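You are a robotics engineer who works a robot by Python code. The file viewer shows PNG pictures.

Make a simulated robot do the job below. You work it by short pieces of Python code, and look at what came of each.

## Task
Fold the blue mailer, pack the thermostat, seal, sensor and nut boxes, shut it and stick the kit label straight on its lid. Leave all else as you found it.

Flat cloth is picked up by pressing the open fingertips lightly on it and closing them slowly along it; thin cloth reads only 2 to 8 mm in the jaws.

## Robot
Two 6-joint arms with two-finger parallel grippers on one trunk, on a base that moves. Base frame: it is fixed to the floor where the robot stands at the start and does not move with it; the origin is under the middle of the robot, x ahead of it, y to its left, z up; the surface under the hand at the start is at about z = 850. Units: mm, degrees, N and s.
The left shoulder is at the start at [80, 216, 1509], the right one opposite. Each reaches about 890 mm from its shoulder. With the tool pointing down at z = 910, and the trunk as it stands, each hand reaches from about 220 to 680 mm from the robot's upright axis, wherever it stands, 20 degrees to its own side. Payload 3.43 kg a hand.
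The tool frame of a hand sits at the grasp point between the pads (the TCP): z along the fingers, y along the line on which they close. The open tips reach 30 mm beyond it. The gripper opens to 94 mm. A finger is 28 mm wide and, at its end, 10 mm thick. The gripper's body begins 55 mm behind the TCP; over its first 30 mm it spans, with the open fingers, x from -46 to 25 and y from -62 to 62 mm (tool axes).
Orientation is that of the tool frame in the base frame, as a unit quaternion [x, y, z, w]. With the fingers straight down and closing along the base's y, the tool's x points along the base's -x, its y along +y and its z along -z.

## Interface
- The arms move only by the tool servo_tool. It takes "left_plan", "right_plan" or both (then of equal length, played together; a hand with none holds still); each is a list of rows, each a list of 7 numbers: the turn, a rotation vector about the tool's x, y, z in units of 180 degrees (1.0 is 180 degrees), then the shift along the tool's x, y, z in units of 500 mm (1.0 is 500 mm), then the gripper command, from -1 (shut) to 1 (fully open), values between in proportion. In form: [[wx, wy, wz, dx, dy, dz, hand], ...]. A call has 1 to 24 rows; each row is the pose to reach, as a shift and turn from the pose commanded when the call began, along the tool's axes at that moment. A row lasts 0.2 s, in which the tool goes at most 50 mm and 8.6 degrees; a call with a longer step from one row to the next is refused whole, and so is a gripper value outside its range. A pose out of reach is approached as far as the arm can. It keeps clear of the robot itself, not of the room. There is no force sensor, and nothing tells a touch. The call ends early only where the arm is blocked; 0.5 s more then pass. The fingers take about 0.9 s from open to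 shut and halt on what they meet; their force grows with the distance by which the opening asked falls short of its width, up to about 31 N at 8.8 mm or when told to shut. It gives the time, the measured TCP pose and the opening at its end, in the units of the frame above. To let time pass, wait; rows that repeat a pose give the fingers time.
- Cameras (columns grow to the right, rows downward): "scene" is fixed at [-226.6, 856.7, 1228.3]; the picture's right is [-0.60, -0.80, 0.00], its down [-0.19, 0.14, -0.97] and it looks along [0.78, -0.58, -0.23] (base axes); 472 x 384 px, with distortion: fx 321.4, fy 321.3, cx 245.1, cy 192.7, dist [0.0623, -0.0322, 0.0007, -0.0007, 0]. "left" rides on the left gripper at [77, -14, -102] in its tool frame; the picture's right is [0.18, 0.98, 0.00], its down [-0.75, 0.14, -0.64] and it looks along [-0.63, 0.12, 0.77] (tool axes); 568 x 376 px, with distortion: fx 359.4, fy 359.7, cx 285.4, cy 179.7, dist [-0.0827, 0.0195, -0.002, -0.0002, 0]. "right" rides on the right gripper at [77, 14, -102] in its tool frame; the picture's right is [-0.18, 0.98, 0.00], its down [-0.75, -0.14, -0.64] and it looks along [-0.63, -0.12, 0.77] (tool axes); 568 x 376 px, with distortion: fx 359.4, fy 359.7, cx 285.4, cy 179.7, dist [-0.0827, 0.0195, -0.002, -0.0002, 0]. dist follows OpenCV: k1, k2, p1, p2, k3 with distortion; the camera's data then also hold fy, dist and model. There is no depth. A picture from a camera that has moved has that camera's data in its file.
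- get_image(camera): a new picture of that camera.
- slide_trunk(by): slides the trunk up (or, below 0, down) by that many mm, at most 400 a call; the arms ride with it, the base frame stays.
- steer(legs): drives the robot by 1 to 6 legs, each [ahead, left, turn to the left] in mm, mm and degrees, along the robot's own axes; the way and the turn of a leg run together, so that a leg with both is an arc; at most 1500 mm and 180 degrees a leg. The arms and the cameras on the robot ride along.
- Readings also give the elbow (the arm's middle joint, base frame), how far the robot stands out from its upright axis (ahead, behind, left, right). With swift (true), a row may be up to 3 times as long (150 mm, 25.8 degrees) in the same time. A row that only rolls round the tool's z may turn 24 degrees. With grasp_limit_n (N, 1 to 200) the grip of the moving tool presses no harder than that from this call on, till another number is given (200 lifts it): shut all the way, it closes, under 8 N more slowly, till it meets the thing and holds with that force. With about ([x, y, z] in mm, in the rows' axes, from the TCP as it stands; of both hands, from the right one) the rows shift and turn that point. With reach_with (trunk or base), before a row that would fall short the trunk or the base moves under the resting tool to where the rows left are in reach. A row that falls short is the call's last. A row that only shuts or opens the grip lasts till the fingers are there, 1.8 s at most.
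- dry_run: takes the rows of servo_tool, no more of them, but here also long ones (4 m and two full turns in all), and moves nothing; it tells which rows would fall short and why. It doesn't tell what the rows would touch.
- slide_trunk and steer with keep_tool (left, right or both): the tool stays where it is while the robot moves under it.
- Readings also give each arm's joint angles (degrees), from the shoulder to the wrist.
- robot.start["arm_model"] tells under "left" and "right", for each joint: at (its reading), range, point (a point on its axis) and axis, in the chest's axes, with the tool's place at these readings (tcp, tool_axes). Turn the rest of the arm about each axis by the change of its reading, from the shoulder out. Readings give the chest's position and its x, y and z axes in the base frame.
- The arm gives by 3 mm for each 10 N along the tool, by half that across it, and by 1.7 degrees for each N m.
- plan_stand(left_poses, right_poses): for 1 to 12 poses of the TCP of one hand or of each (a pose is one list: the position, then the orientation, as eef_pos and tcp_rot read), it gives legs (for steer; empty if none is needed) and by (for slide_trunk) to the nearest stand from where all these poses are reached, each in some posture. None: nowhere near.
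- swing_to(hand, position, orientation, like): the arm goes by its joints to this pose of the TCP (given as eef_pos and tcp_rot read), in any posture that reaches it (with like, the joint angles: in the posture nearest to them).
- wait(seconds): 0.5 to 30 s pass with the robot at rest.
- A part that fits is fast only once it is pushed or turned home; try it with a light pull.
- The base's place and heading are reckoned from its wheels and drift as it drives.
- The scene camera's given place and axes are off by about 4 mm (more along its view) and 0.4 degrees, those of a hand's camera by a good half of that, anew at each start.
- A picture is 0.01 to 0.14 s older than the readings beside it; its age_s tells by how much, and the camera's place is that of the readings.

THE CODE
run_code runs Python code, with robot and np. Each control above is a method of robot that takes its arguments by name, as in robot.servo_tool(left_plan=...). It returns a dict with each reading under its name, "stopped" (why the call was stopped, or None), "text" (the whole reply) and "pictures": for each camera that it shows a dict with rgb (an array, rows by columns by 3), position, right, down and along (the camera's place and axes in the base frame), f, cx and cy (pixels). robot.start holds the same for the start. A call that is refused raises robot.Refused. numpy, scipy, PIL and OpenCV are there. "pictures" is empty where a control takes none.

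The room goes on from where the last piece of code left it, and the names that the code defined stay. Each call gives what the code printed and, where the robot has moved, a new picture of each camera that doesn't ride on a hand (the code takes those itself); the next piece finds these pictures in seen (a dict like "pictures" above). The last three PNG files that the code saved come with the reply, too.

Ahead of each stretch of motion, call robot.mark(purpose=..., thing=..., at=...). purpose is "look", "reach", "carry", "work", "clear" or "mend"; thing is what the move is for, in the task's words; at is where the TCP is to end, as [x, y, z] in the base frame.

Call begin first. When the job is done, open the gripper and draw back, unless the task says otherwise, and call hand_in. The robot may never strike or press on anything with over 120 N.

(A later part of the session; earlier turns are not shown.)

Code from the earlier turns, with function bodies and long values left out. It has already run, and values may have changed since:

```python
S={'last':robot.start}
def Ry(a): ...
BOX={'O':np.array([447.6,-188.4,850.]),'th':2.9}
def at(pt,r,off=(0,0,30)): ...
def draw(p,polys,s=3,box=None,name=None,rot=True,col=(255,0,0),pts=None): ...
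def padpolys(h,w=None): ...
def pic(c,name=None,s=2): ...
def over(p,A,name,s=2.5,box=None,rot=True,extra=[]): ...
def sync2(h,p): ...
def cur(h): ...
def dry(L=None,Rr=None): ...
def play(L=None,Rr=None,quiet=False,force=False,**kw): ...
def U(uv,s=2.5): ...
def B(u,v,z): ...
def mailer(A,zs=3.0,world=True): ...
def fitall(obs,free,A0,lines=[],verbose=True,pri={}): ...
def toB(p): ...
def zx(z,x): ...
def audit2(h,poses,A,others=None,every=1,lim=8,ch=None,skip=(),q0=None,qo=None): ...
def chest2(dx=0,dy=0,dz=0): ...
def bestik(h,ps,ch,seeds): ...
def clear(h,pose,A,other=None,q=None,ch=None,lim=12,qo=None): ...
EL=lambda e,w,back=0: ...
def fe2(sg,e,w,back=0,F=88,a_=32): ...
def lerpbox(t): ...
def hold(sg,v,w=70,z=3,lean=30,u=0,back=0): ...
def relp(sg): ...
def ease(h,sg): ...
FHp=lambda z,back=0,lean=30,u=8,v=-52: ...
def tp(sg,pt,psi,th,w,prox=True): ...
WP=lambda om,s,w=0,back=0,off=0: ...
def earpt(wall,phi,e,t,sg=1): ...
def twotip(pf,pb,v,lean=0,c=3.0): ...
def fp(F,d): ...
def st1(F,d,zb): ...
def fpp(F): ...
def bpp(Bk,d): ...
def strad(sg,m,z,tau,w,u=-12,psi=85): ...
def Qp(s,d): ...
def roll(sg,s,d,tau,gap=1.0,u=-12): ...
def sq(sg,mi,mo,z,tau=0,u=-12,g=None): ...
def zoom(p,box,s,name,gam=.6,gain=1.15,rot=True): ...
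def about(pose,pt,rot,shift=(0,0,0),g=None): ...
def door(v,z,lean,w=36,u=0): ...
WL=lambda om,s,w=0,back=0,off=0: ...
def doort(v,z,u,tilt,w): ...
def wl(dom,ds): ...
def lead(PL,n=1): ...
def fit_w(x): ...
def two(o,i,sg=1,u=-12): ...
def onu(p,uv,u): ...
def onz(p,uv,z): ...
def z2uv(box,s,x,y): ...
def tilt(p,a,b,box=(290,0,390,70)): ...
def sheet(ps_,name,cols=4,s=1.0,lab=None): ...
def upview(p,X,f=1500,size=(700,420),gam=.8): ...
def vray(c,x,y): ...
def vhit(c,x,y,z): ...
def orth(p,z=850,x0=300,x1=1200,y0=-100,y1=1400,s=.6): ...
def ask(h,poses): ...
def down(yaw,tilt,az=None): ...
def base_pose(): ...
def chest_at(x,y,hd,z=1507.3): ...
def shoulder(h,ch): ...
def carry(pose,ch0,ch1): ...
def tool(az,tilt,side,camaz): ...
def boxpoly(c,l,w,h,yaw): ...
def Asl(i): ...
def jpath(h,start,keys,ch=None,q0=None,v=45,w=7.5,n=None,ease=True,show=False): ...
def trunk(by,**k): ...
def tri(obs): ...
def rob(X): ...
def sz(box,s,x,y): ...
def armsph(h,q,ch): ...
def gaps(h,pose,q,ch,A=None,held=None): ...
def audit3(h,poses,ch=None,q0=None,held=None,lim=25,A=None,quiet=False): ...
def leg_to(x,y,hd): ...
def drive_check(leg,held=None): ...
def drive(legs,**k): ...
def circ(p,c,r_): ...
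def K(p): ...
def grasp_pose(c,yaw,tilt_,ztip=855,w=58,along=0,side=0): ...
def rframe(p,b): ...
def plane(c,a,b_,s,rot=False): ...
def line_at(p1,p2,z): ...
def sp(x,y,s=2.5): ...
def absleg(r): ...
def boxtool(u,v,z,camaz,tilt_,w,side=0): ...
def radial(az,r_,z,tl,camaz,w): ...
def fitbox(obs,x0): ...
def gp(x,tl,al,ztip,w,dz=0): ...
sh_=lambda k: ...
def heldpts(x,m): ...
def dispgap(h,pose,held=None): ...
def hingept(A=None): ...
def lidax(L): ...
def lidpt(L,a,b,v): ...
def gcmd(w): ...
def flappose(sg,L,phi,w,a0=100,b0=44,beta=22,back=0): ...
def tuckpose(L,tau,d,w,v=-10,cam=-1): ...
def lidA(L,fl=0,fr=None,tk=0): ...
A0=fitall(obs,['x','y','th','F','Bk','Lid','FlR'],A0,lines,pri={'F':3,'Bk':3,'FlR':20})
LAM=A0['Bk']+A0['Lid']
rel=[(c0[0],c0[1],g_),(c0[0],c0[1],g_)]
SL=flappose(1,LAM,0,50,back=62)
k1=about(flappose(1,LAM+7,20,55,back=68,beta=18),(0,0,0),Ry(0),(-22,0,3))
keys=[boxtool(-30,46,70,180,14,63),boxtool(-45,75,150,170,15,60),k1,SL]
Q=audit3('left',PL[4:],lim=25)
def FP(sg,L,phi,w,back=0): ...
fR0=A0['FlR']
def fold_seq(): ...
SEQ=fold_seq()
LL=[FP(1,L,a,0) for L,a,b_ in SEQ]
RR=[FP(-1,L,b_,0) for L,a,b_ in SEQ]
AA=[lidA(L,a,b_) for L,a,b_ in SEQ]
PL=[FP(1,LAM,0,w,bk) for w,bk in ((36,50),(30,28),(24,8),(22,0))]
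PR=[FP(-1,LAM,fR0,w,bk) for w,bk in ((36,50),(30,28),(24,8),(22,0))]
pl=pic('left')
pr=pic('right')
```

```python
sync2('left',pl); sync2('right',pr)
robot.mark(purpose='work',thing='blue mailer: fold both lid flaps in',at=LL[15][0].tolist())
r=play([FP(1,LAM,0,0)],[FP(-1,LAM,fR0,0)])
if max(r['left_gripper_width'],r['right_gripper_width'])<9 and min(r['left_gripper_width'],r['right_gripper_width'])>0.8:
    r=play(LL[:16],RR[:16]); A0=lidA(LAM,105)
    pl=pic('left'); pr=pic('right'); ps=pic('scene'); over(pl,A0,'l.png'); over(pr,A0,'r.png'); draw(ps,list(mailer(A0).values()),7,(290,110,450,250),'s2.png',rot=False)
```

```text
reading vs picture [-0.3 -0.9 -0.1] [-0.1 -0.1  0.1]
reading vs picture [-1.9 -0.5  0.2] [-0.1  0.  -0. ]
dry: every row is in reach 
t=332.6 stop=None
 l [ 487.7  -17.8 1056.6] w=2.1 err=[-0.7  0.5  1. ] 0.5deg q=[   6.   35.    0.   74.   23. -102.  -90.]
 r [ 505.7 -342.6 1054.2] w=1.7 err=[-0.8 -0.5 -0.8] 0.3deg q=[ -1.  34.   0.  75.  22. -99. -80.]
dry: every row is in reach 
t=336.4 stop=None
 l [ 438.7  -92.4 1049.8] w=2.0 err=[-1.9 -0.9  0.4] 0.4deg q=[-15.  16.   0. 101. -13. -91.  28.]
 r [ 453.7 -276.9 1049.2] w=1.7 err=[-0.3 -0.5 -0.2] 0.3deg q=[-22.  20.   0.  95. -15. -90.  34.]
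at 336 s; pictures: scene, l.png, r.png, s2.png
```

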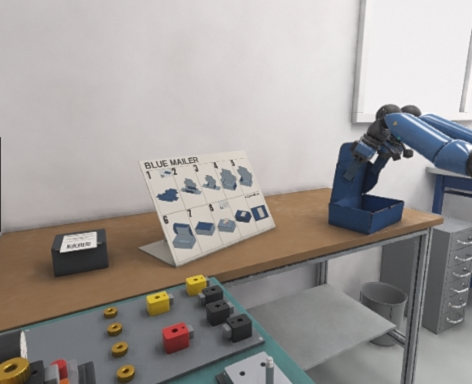

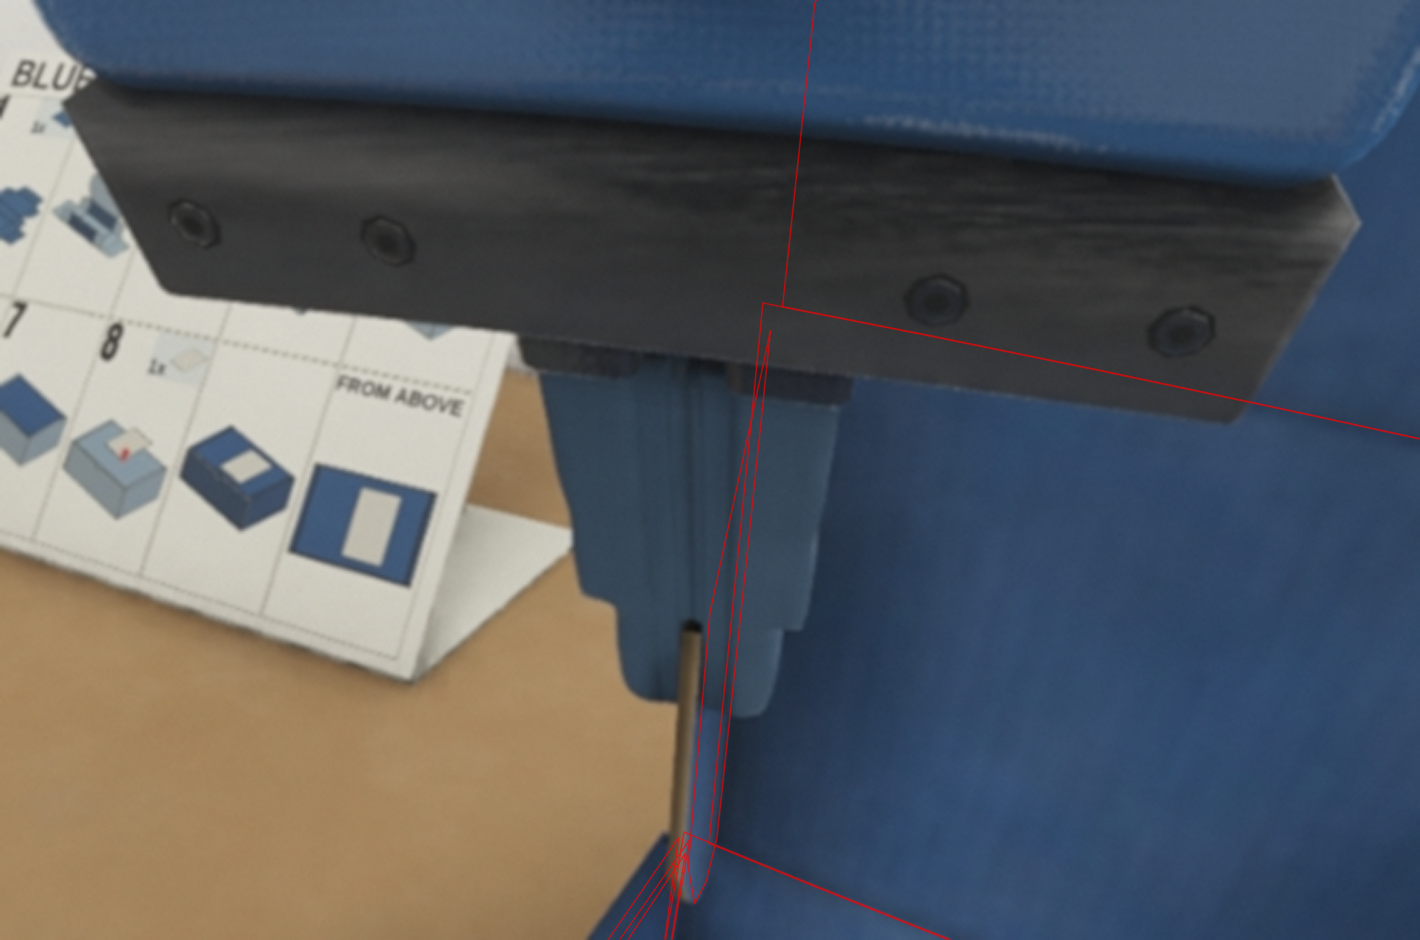

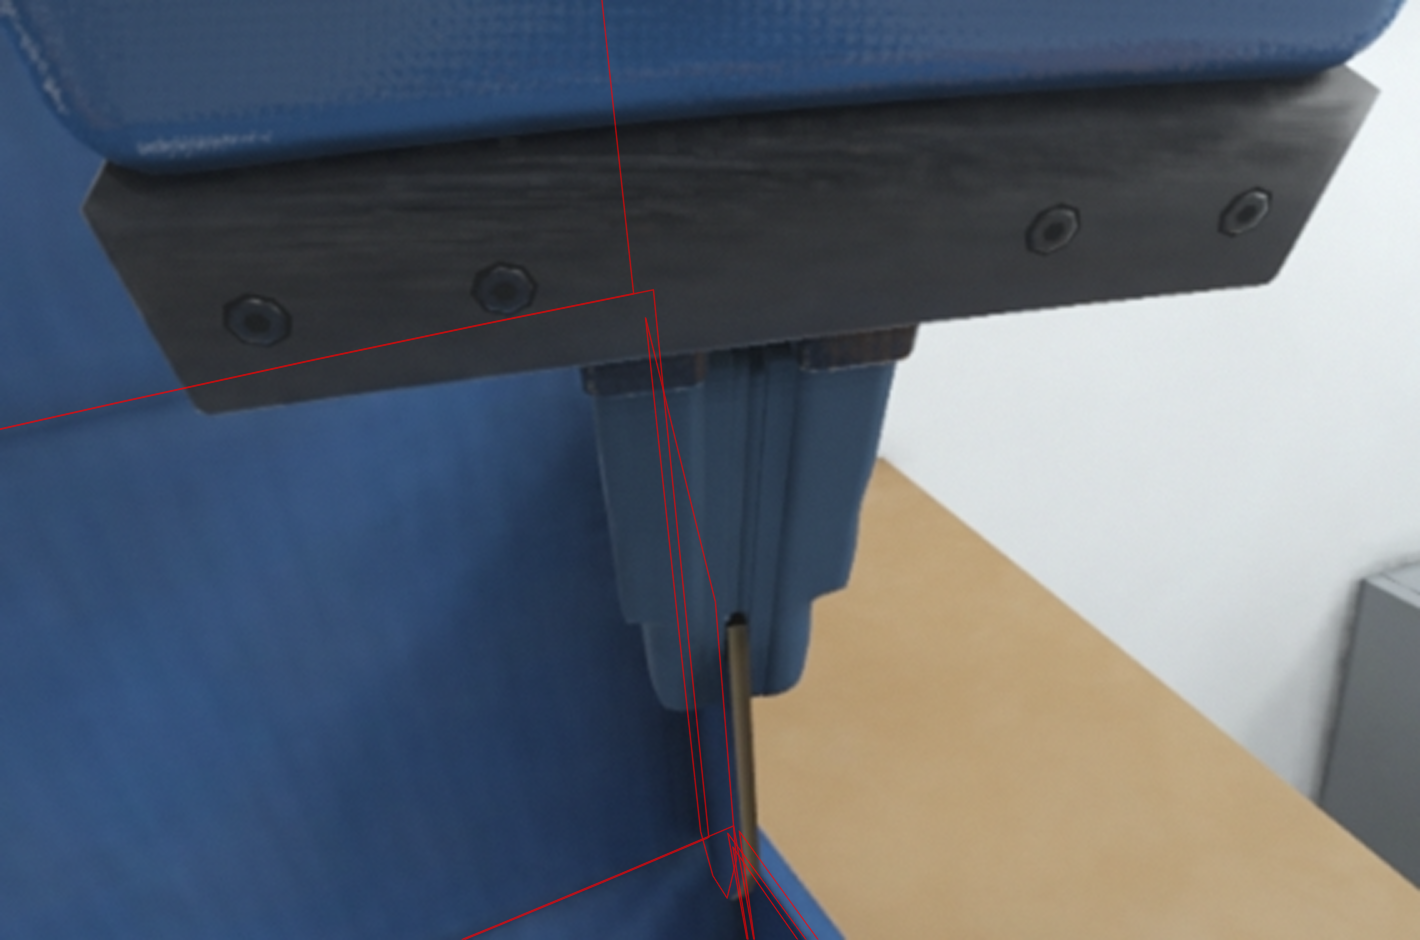

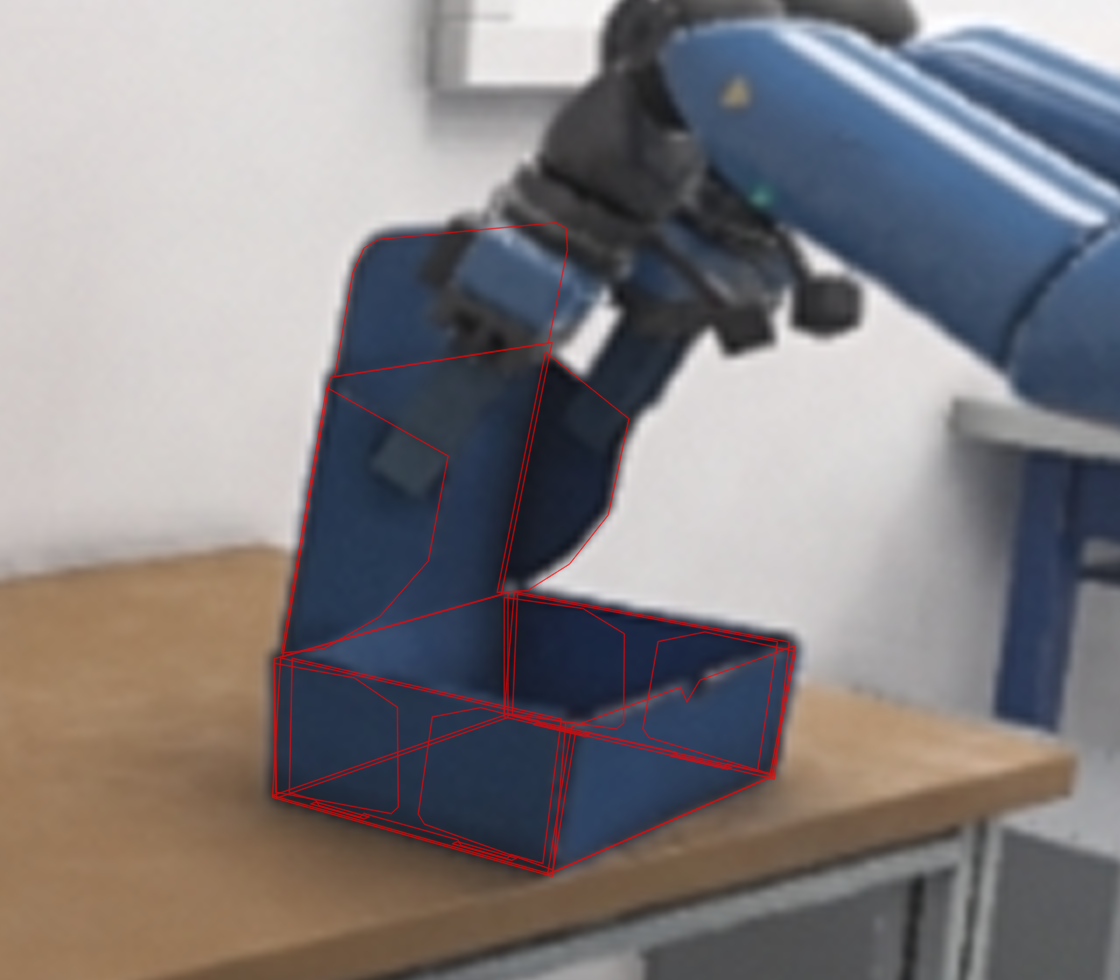

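```python
pCard=pl
robot.mark(purpose='work',thing='blue mailer: lower the lid with its flaps inside',at=LL[-1][0].tolist())
r=play(LL[16:],RR[16:],grasp_limit_n=16); A0=lidA(146,105)
pl=pic('left'); pr=pic('right'); ps=pic('scene'); over(pl,A0,'l.png'); over(pr,A0,'r.png'); draw(ps,list(mailer(A0).values()),7,(290,110,450,250),'s2.png',rot=False);
```

```text
dry: every row is in reach 
t=338.8 stop=None
 l [371.1 -95.  955.6] w=2.1 err=[0.2 1.6 0.9] 0.1deg q=[-24. -10.   0.  90. -82. -30. 101.]
 r [ 384.7 -281.5  954.9] w=1.9 err=[ 0.4 -0.   0.2] 0.5deg q=[-34.  -5.   0.  85. -84. -39. 104.]
at 339 s; pictures: scene, l.png, r.png, s2.png
```

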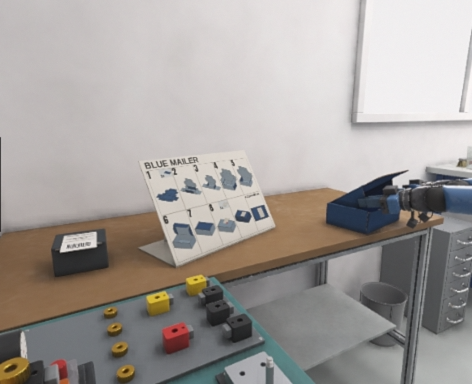

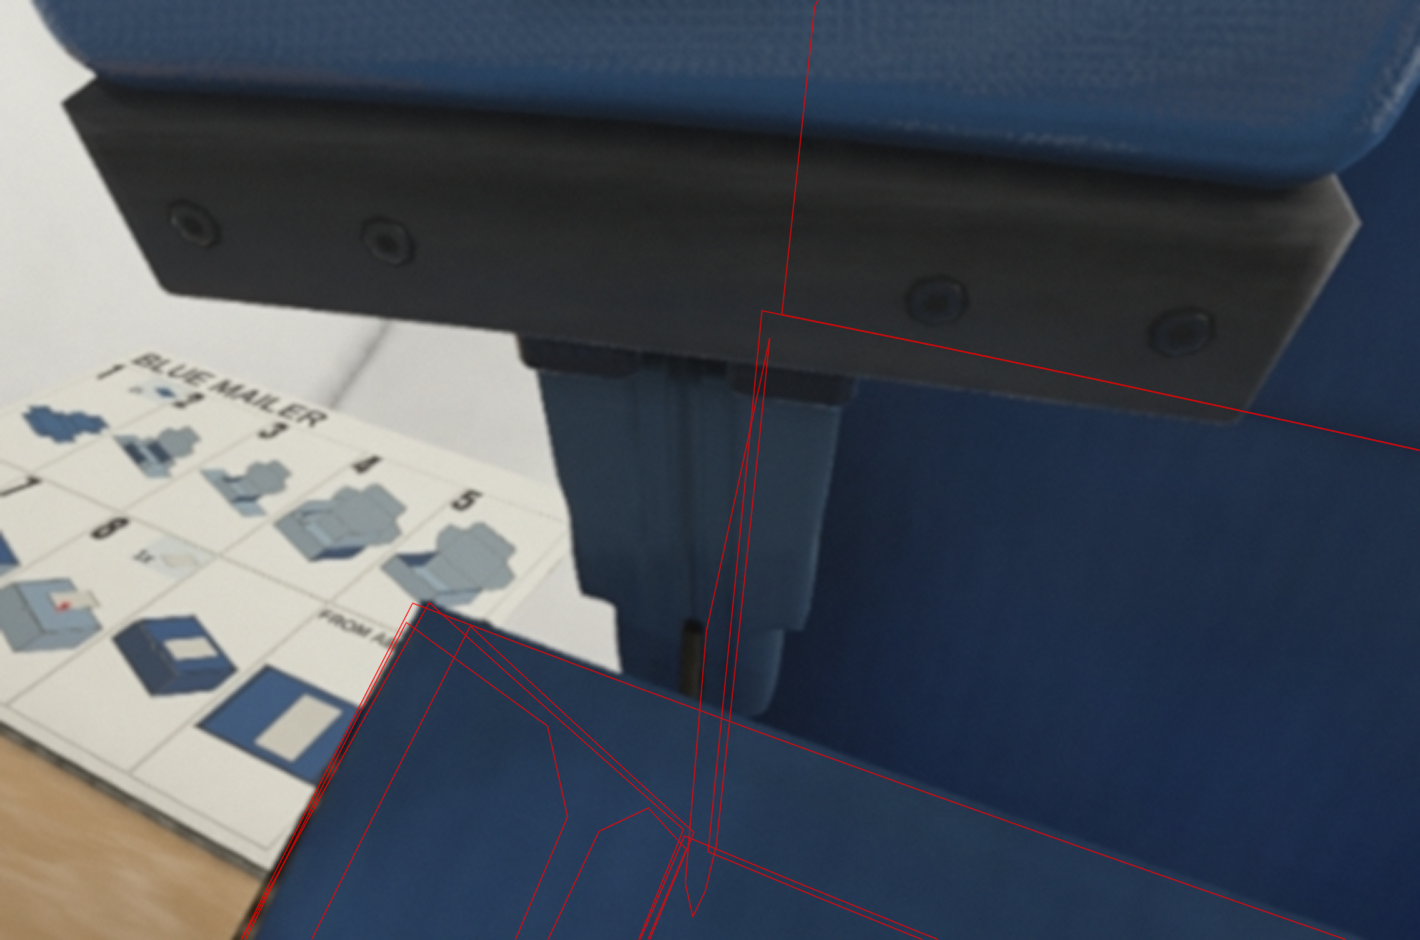

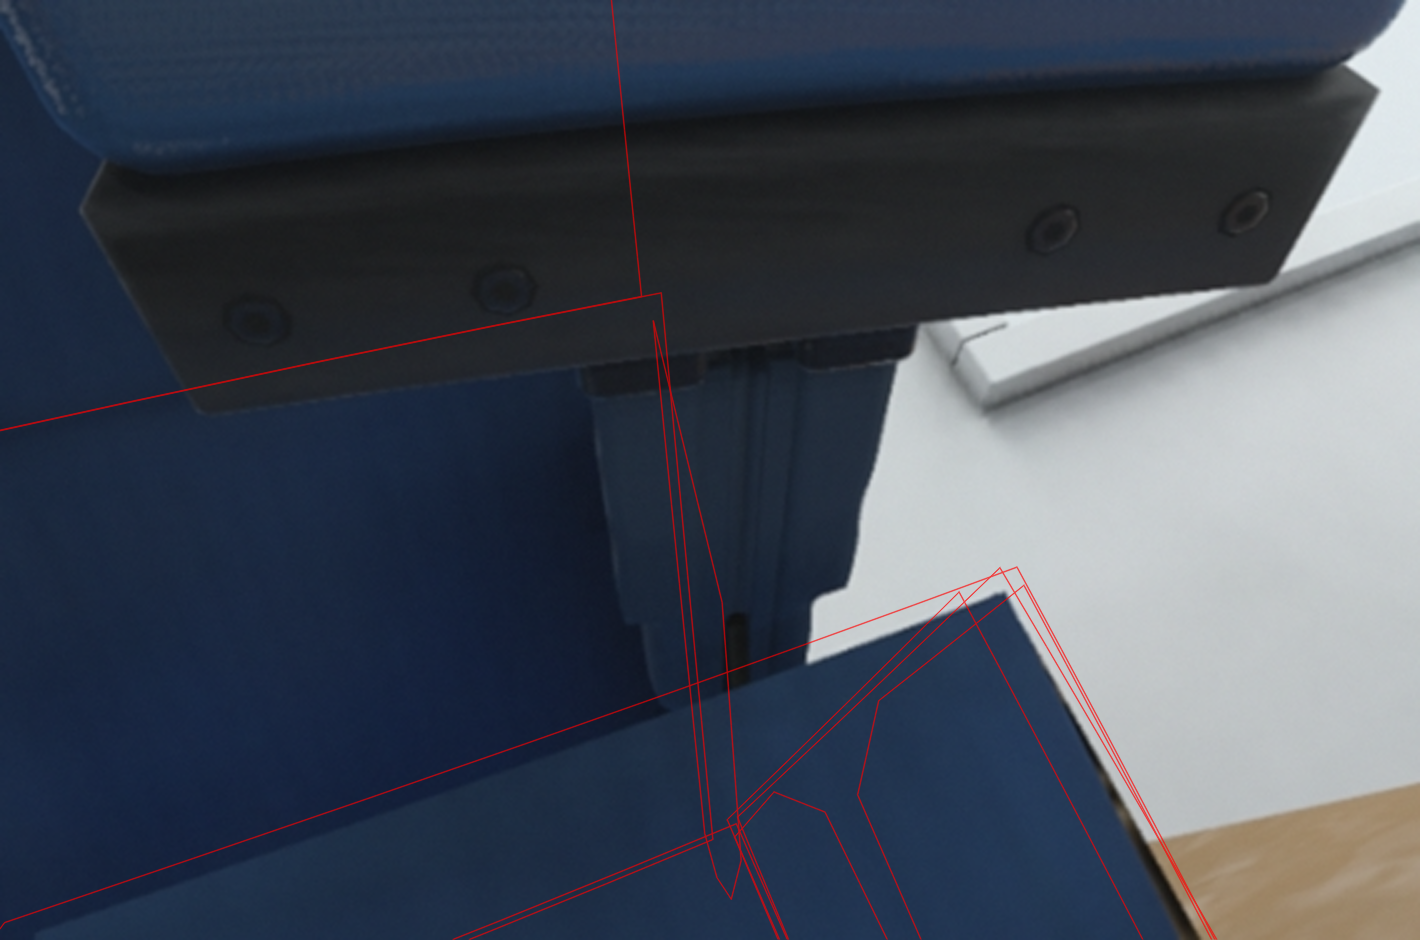

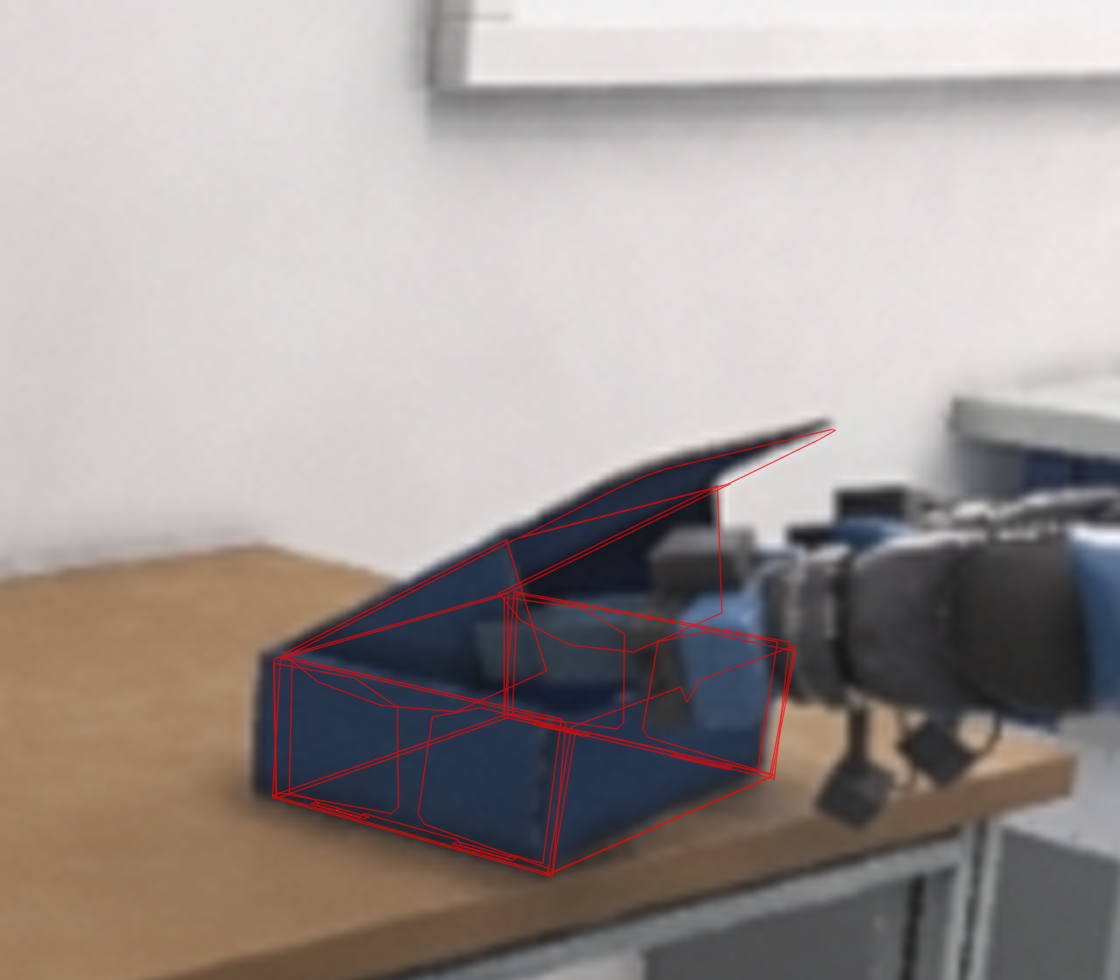

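```python
Hw=B(*hingept()); print(np.round(Hw,1))
bx=(290,110,450,250)
obs=[(pl,U((428,601)),'F',2),(pr,U((1005,592)),'F',6),(ps,sz(bx,7,254,793),'oL',1),(ps,sz(bx,7,532,866),'oL',0)]
lines=[(pl,U((1300,915)),'F',2,6),(pr,U((40,930)),'F',2,6)]
_O=BOX['O'].copy(); _th=BOX['th']
A1=fitall(obs,['x','y','th'],A0,lines)
hb=toB(Hw); Bk=np.degrees(np.arccos((hb[0]-1.5-76.3)/74.5)); print(np.round(hb,1),Bk)
zoom(ps,(315,160,415,240),12,'s.png',rot=False,gam=.55)
```

```text
[ 515.5 -179.   925.7]
{'x': 436.3, 'y': -184.2, 'th': 7.3} res [ 0.1 -0.6  0.5  0.4  2.6  1.   4.3  1.4 -3.9  2.6]
[79.2 -5.  75.7] 88.90590214100759
at 339 s; pictures: s.png
```

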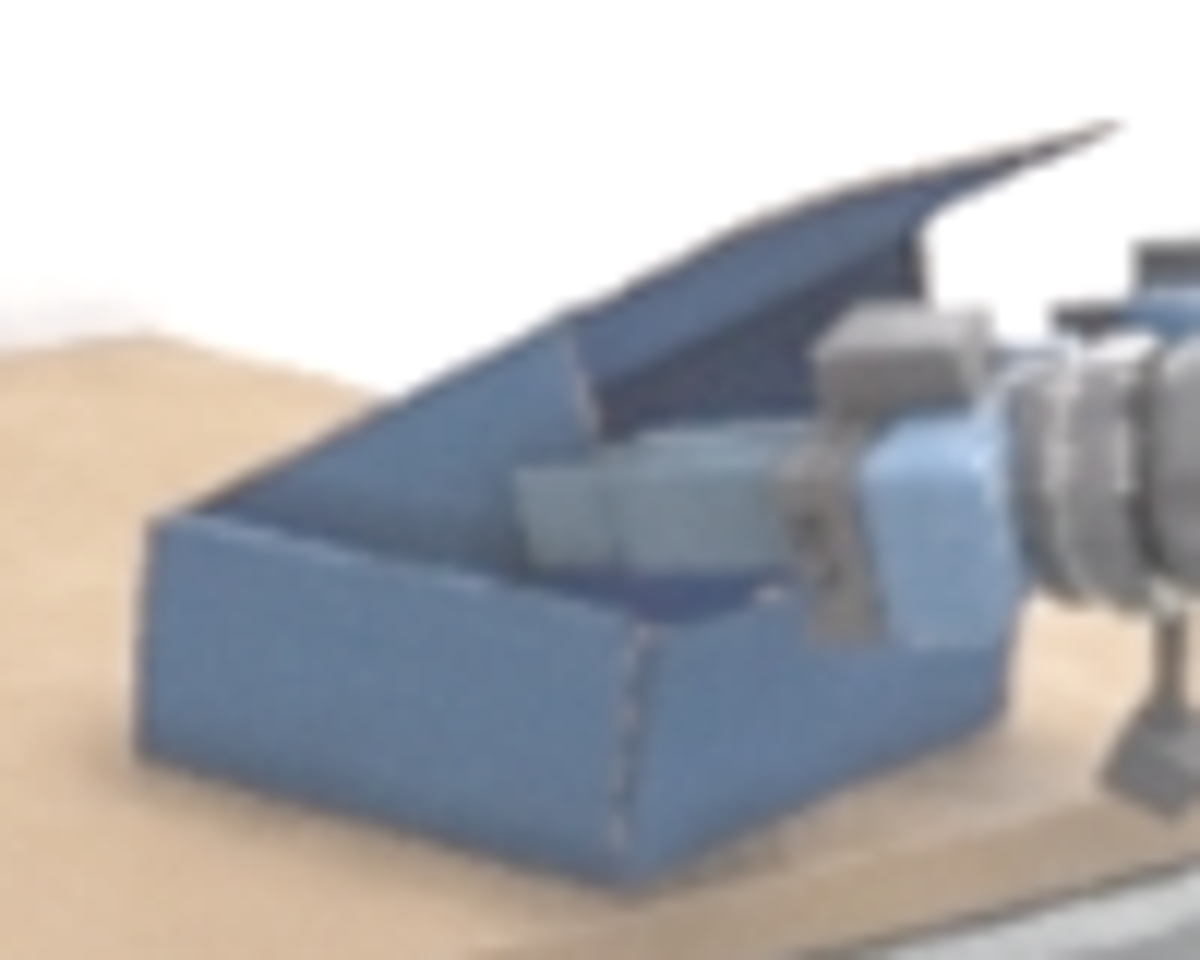

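```python
BOX['O']=_O.copy(); BOX['th']=_th; BOX['O']=B(8,0,0); A0['Bk']=91.3; A0=lidA(146,105); print(np.round(B(*hingept())-Hw,1))
def toppose(L,a,v,gap=0.,lean=15,pitch=0):
    """shut left fingers on the lid's outside, camera to the left; lowest fingertip corner 'gap' off the lid"""
    e,n=lidax(L); z=Ry(pitch).apply([0,-np.sin(np.radians(lean)),-np.cos(np.radians(lean))]); rb=zx(z,(0,1,0))
    cs=rb.apply([[sx*13,sy*9,0] for sx in(1,-1) for sy in(1,-1)]); c=cs[np.argmax(cs@n)]
    return at(lidpt(L,a,-1.5-gap,v)-c,rb,(0,0,30))+(-1.,)
def shiftp(k,d,g=None): return about(k,(0,0,0),Ry(0),d,g)
rel=[FP(1,146,103,20),shiftp(FP(1,146,97,22),(0,0,2)),shiftp(FP(1,146,93,22),(0,0,3))]
TP=toppose(146,75,52,0.5)
keys=[shiftp(FP(1,146,92,22,40),(0,2,5)),shiftp(FP(1,142,80,16,45),(0,72,16)),shiftp(toppose(146,75,52,0.5,lean=35,pitch=-32),(-25,105,50)),shiftp(toppose(146,75,52,0.5,lean=20,pitch=-5),(0,22,42)),shiftp(TP,(0,2,12)),TP]
PL=rel+jpath('left',rel[-1],keys,q0=S['last']['left_joint angles'])
AA=[lidA(146,105,105),lidA(146,97,105)]+[lidA(146,91,105)]
Q=audit2('left',PL,AA,others=cur('right'),lim=9); print(np.round(Q[::3])); dry(PL,None)
```

```text
[0.1 0.  0.2]
key out of reach [ 460. -134. 1014.] 3.1 [  -8.   33.    0.   71. -164.  101.  102.]
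key out of reach [ 460. -136. 1002.] 3.5 [  -8.   32.    0.   69. -164.   99.  102.]
   l 0 [-64.  95. 105.]  ['f+-eFL 7', 'f+-oL 5', 'f+-iL 5', 'f--FlL 8']
   l 1 [-64. 100. 106.]  ['f+-oL 7', 'f+-iL 8']
   l 2 [-65. 104. 106.]  ['f+-FlL 9']
   l 3 [-86. 102. 107.]  ['f+-FlL 8']
   l 26 [ 22.  47. 152.]  ['f+-Lid 7', 'f--Lid 2']
left 27 rows, ik 0.0 min [ -23.  -22.    0.   69. -164.  -28.   75.] max [ 13.  32.   0. 108. -83. 103. 138.] step 24.0 end [  -8.   32.    0.   69. -164.   99.  102.]
[[ -23.  -11.    0.   90.  -84.  -28.  100.]
 [ -21.  -15.    0.   94.  -83.  -22.   90.]
 [  -1.  -22.    0.  107. -135.    4.  129.]
 [   7.  -21.    0.  108. -148.   29.  136.]
 [  10.  -15.    0.  107. -146.   51.  120.]
 [  12.   -8.    0.  106. -143.   66.  101.]
 [  13.    2.    0.  104. -140.   78.   83.]
 [  10.   17.    0.   97. -144.   96.   81.]
 [  -3.   28.    0.   83. -159.  103.   99.]]
dry: left hand would fall short: row 6, 7, 8, 9, 10, 11, 12, 13, 14 (row 6: the arm can't take that pose from this posture; short by 15.0 mm and 3.0 degrees; another posture of the arm reaches the last pose; with reach_with the robot looks for a place from which the rows are in reach) [np.int64(0), np.int64(1), np.int64(2), np.int64(3), np.int64(5), np.int64(6), np.int64(7), np.int64(8), np.int64(9), np.int64(10), np.int64(11), np.int64(12), np.int64(14), np.int64(15), np.int64(16), np.int64(17), np.int64(18), np.int64(19), np.int64(20), np.int64(21), np.int64(23), np.int64(24), np.int64(25), np.int64(26)]
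at 339 s; pictures: scene
```

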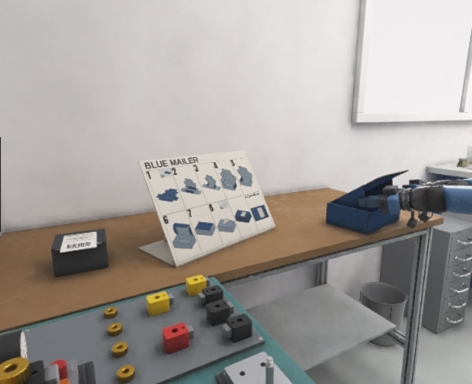

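```python
def tippose(pt,zdir,xdir,w): return at(pt,zx(zdir,xdir),(0,0,30))+(gcmd(w),)
keys=[shiftp(FP(1,144,92,22,34),(0,2,3))+([-21,-13,0,95,-75,-25,85],),
      tippose((-68,172,122),(.85,-.1,-.5),(-.45,.25,-.8),14)+([-5,-8,0,105,-20,-45,10],),
      tippose((-25,165,168),(.42,-.33,-.85),(-.5,.7,-.5),0)+([0,10,0,100,10,-80,-40],),
      shiftp(toppose(146,75,52,0.5,lean=18,pitch=-4),(0,25,40))+([-5,28,0,80,15,-100,-70],),shiftp(TP,(0,2,12)),TP]
PL=rel+jpath('left',rel[-1],keys,q0=S['last']['left_joint angles'])
Q=audit2('left',PL,AA,others=cur('right'),lim=9); print(np.round(Q[::3])); dry(PL,None)
```

```text
l 0 [-64.  95. 105.]  ['f+-eFL 7', 'f+-oL 5', 'f+-iL 5', 'f--FlL 8']
   l 1 [-64. 100. 106.]  ['f+-oL 7', 'f+-iL 8']
   l 2 [-65. 104. 106.]  ['f+-FlL 9']
   l 4 [-92. 121. 132.]  ['f--FlL 8']
   l 21 [ 23.  47. 152.]  ['f+-Lid 7', 'f--Lid 2']
left 22 rows, ik 0.0 min [ -23.  -18.    0.   69.  -85. -104.  -79.] max [  8.  33.   0. 112.  22. -20. 100.] step 30.0 end [ -9.  33.   0.  69.  15. -99. -78.]
[[ -23.  -11.    0.   90.  -84.  -28.  100.]
 [ -20.  -16.    0.   96.  -79.  -21.   86.]
 [  -4.  -18.    0.  111.   -6.  -31.   -1.]
 [   5.  -14.    0.  112.   17.  -51.  -37.]
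 [   8.    1.    0.  110.   22.  -82.  -48.]
 [   7.   16.    0.  104.   22.  -98.  -63.]
 [  -0.   25.    0.   91.   20. -103.  -76.]
 [  -9.   33.    0.   69.   15.  -99.  -78.]]
dry: every row is in reach
at 339 s; pictures: scene
```

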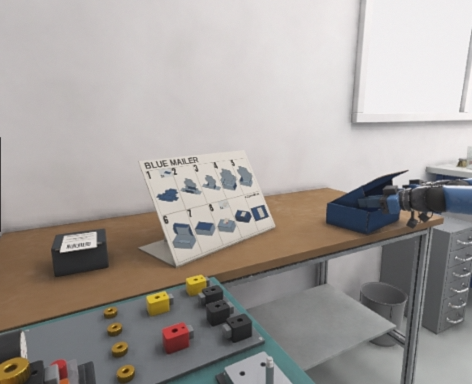

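```python
print(BOX,A0)
p1=pic('scene','s.png',2)
p2=pic('left','l.png',2)
p3=pic('right','r.png',2)
```

```text
{'O': array([ 441.2, -184.4,  850. ]), 'th': 4.151428355904464, 'pit': 0.0, 'lift': 0.0, 'rol': 0.0} {'Bk': 91.3, 'Lid': 54.7, 'F': 85.8150017133245, 'FlR': 105, 'eBR': 90, 'eBL': 90, 'eFL': 90, 'eFR': 90, 'oR': 90, 's1R': 90, 's2R': 90, 'oL': 90, 's1L': 90.0, 's2L': 90.0, 'FlL': 105, 'Tuck': 0}
at 339 s; pictures: s.png, l.png, r.png
```

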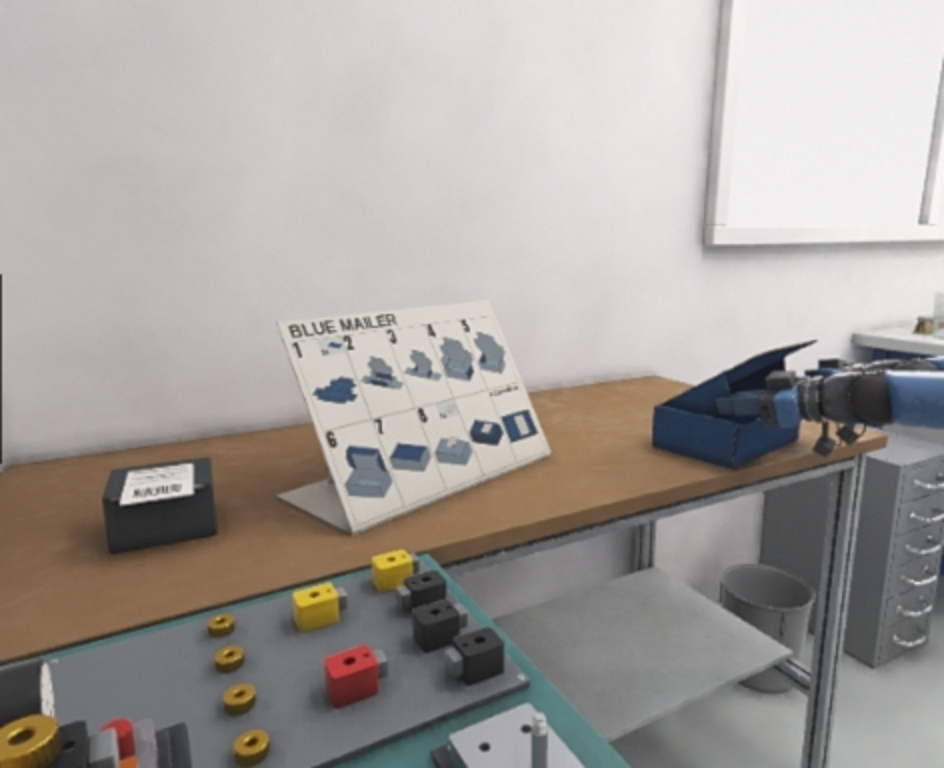

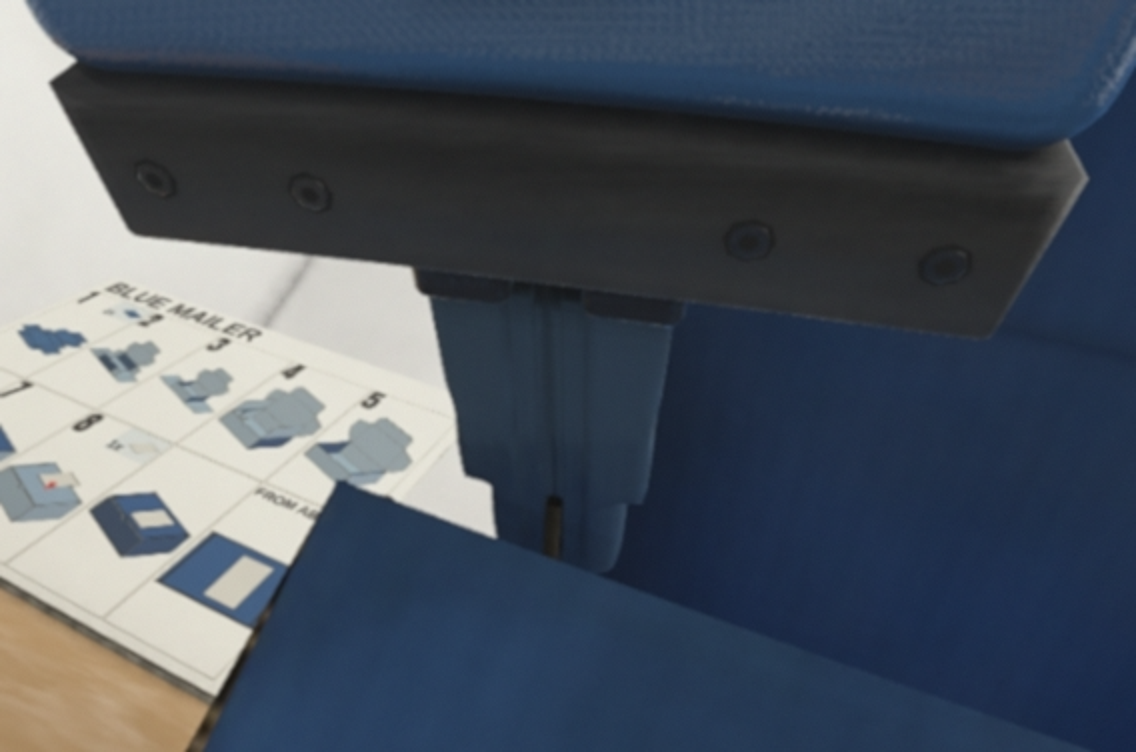

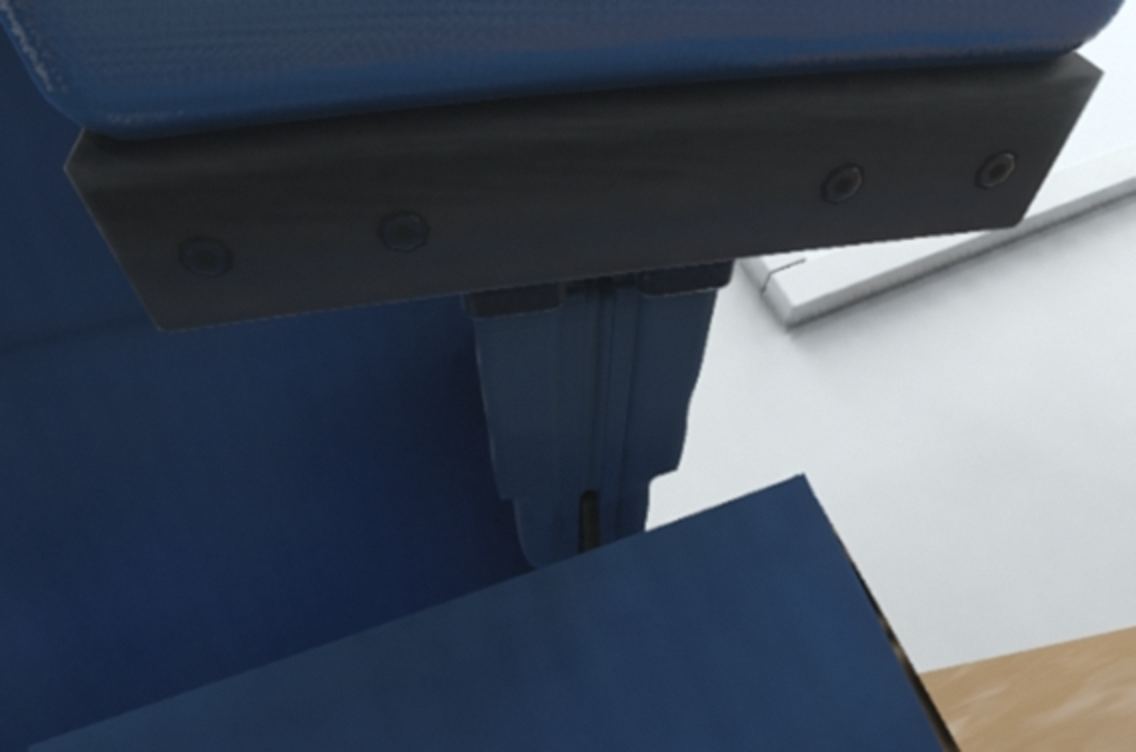

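```python
for i,k in enumerate(PL): print(i,np.round(toB(k[0])),round(k[2],2))
print(np.round(toB(cur('left')[0])),np.round(toB(TP[0])))
robot.mark(purpose='reach',thing='lid of the blue mailer',at=[float(x) for x in TP[0]])
r=play(PL)
p1=pic('scene','s0.png',1); sz((600,300,944,480),3.0) if False else None
p2=pic('left','l.png',2)
p3=pic('right','r.png',2)
zoom(p1,(310,150,472,250),6,'s.png')
```

```text
0 [-64.  95. 105.] -0.57
1 [-64. 100. 106.] -0.53
2 [-65. 104. 106.] -0.53
3 [-85. 105. 112.] -0.53
4 [-92. 121. 132.] -0.57
5 [-89. 145. 133.] -0.61
6 [-89. 164. 137.] -0.65
7 [-92. 174. 139.] -0.69
8 [-97. 176. 128.] -0.74
9 [-93. 175. 124.] -0.79
10 [-84. 172. 127.] -0.83
11 [-74. 170. 138.] -0.87
12 [-62. 171. 157.] -0.92
13 [-46. 173. 183.] -0.97
14 [-27. 174. 204.] -1.0
15 [-13. 166. 213.] -1.0
16 [ -3. 153. 215.] -1.0
17 [  6. 135. 214.] -1.0
18 [ 13. 113. 208.] -1.0
19 [ 19.  84. 198.] -1.0
20 [ 23.  53. 172.] -1.0
21 [ 23.  47. 152.] -1.0
[-64.  93. 105.] [ 23.  47. 152.]
dry: every row is in reach 
t=343.7 stop=None
 l [ 458.  -133.7 1002.6] w=0.0 err=[-2.2  2.   0.7] 0.3deg q=[  -8.   32.    0.   70.   15. -100.  -78.]
 r [ 384.6 -280.8  954.6] w=2.2 err=[ 0.3  0.7 -0.1] 0.6deg q=[-34.  -5.   0.  84. -84. -38. 105.]
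at 344 s; pictures: scene, l.png, r.png, s.png
```

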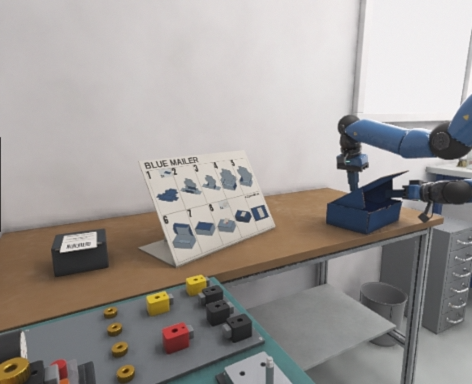

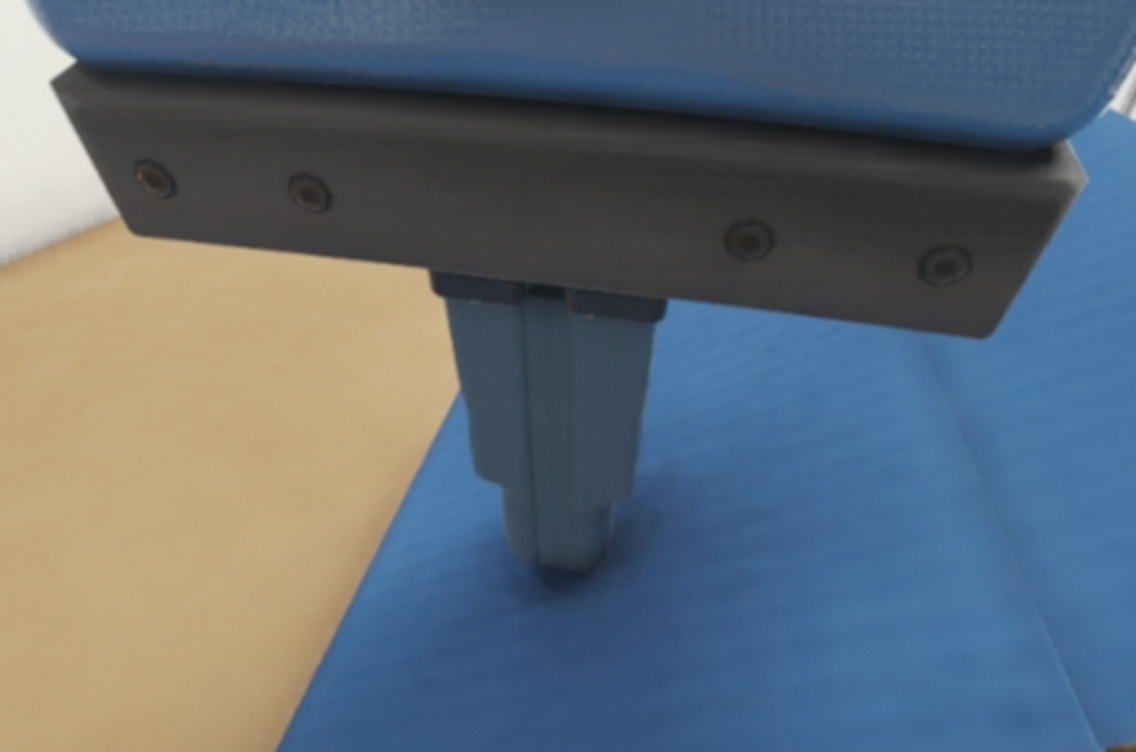

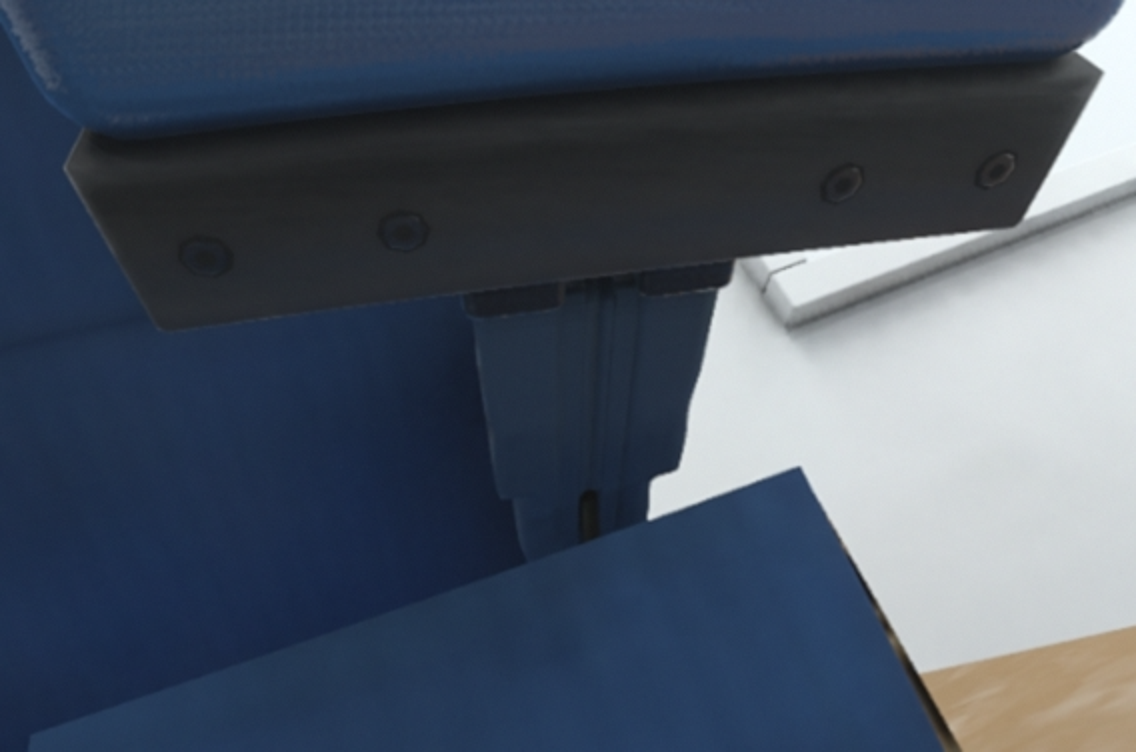

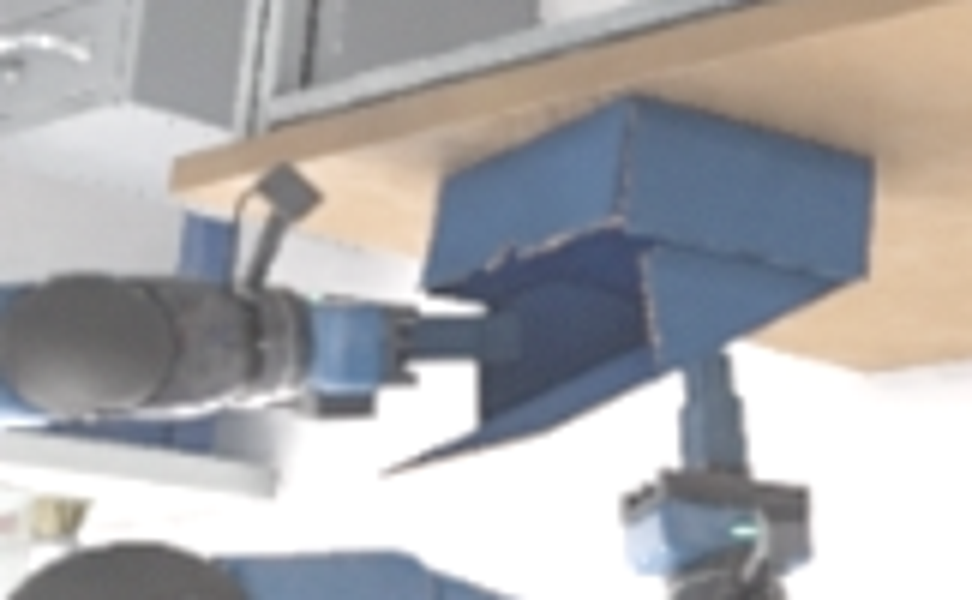

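```python
A1=lidA(146,92,105)
over(p2,A1,'l.png')
M=mailer(A1)
draw(p1,[v for k,v in M.items()],6,(310,150,472,250),'s.png',rot=False)
```

```text
at 344 s; pictures: l.png, s.png
```

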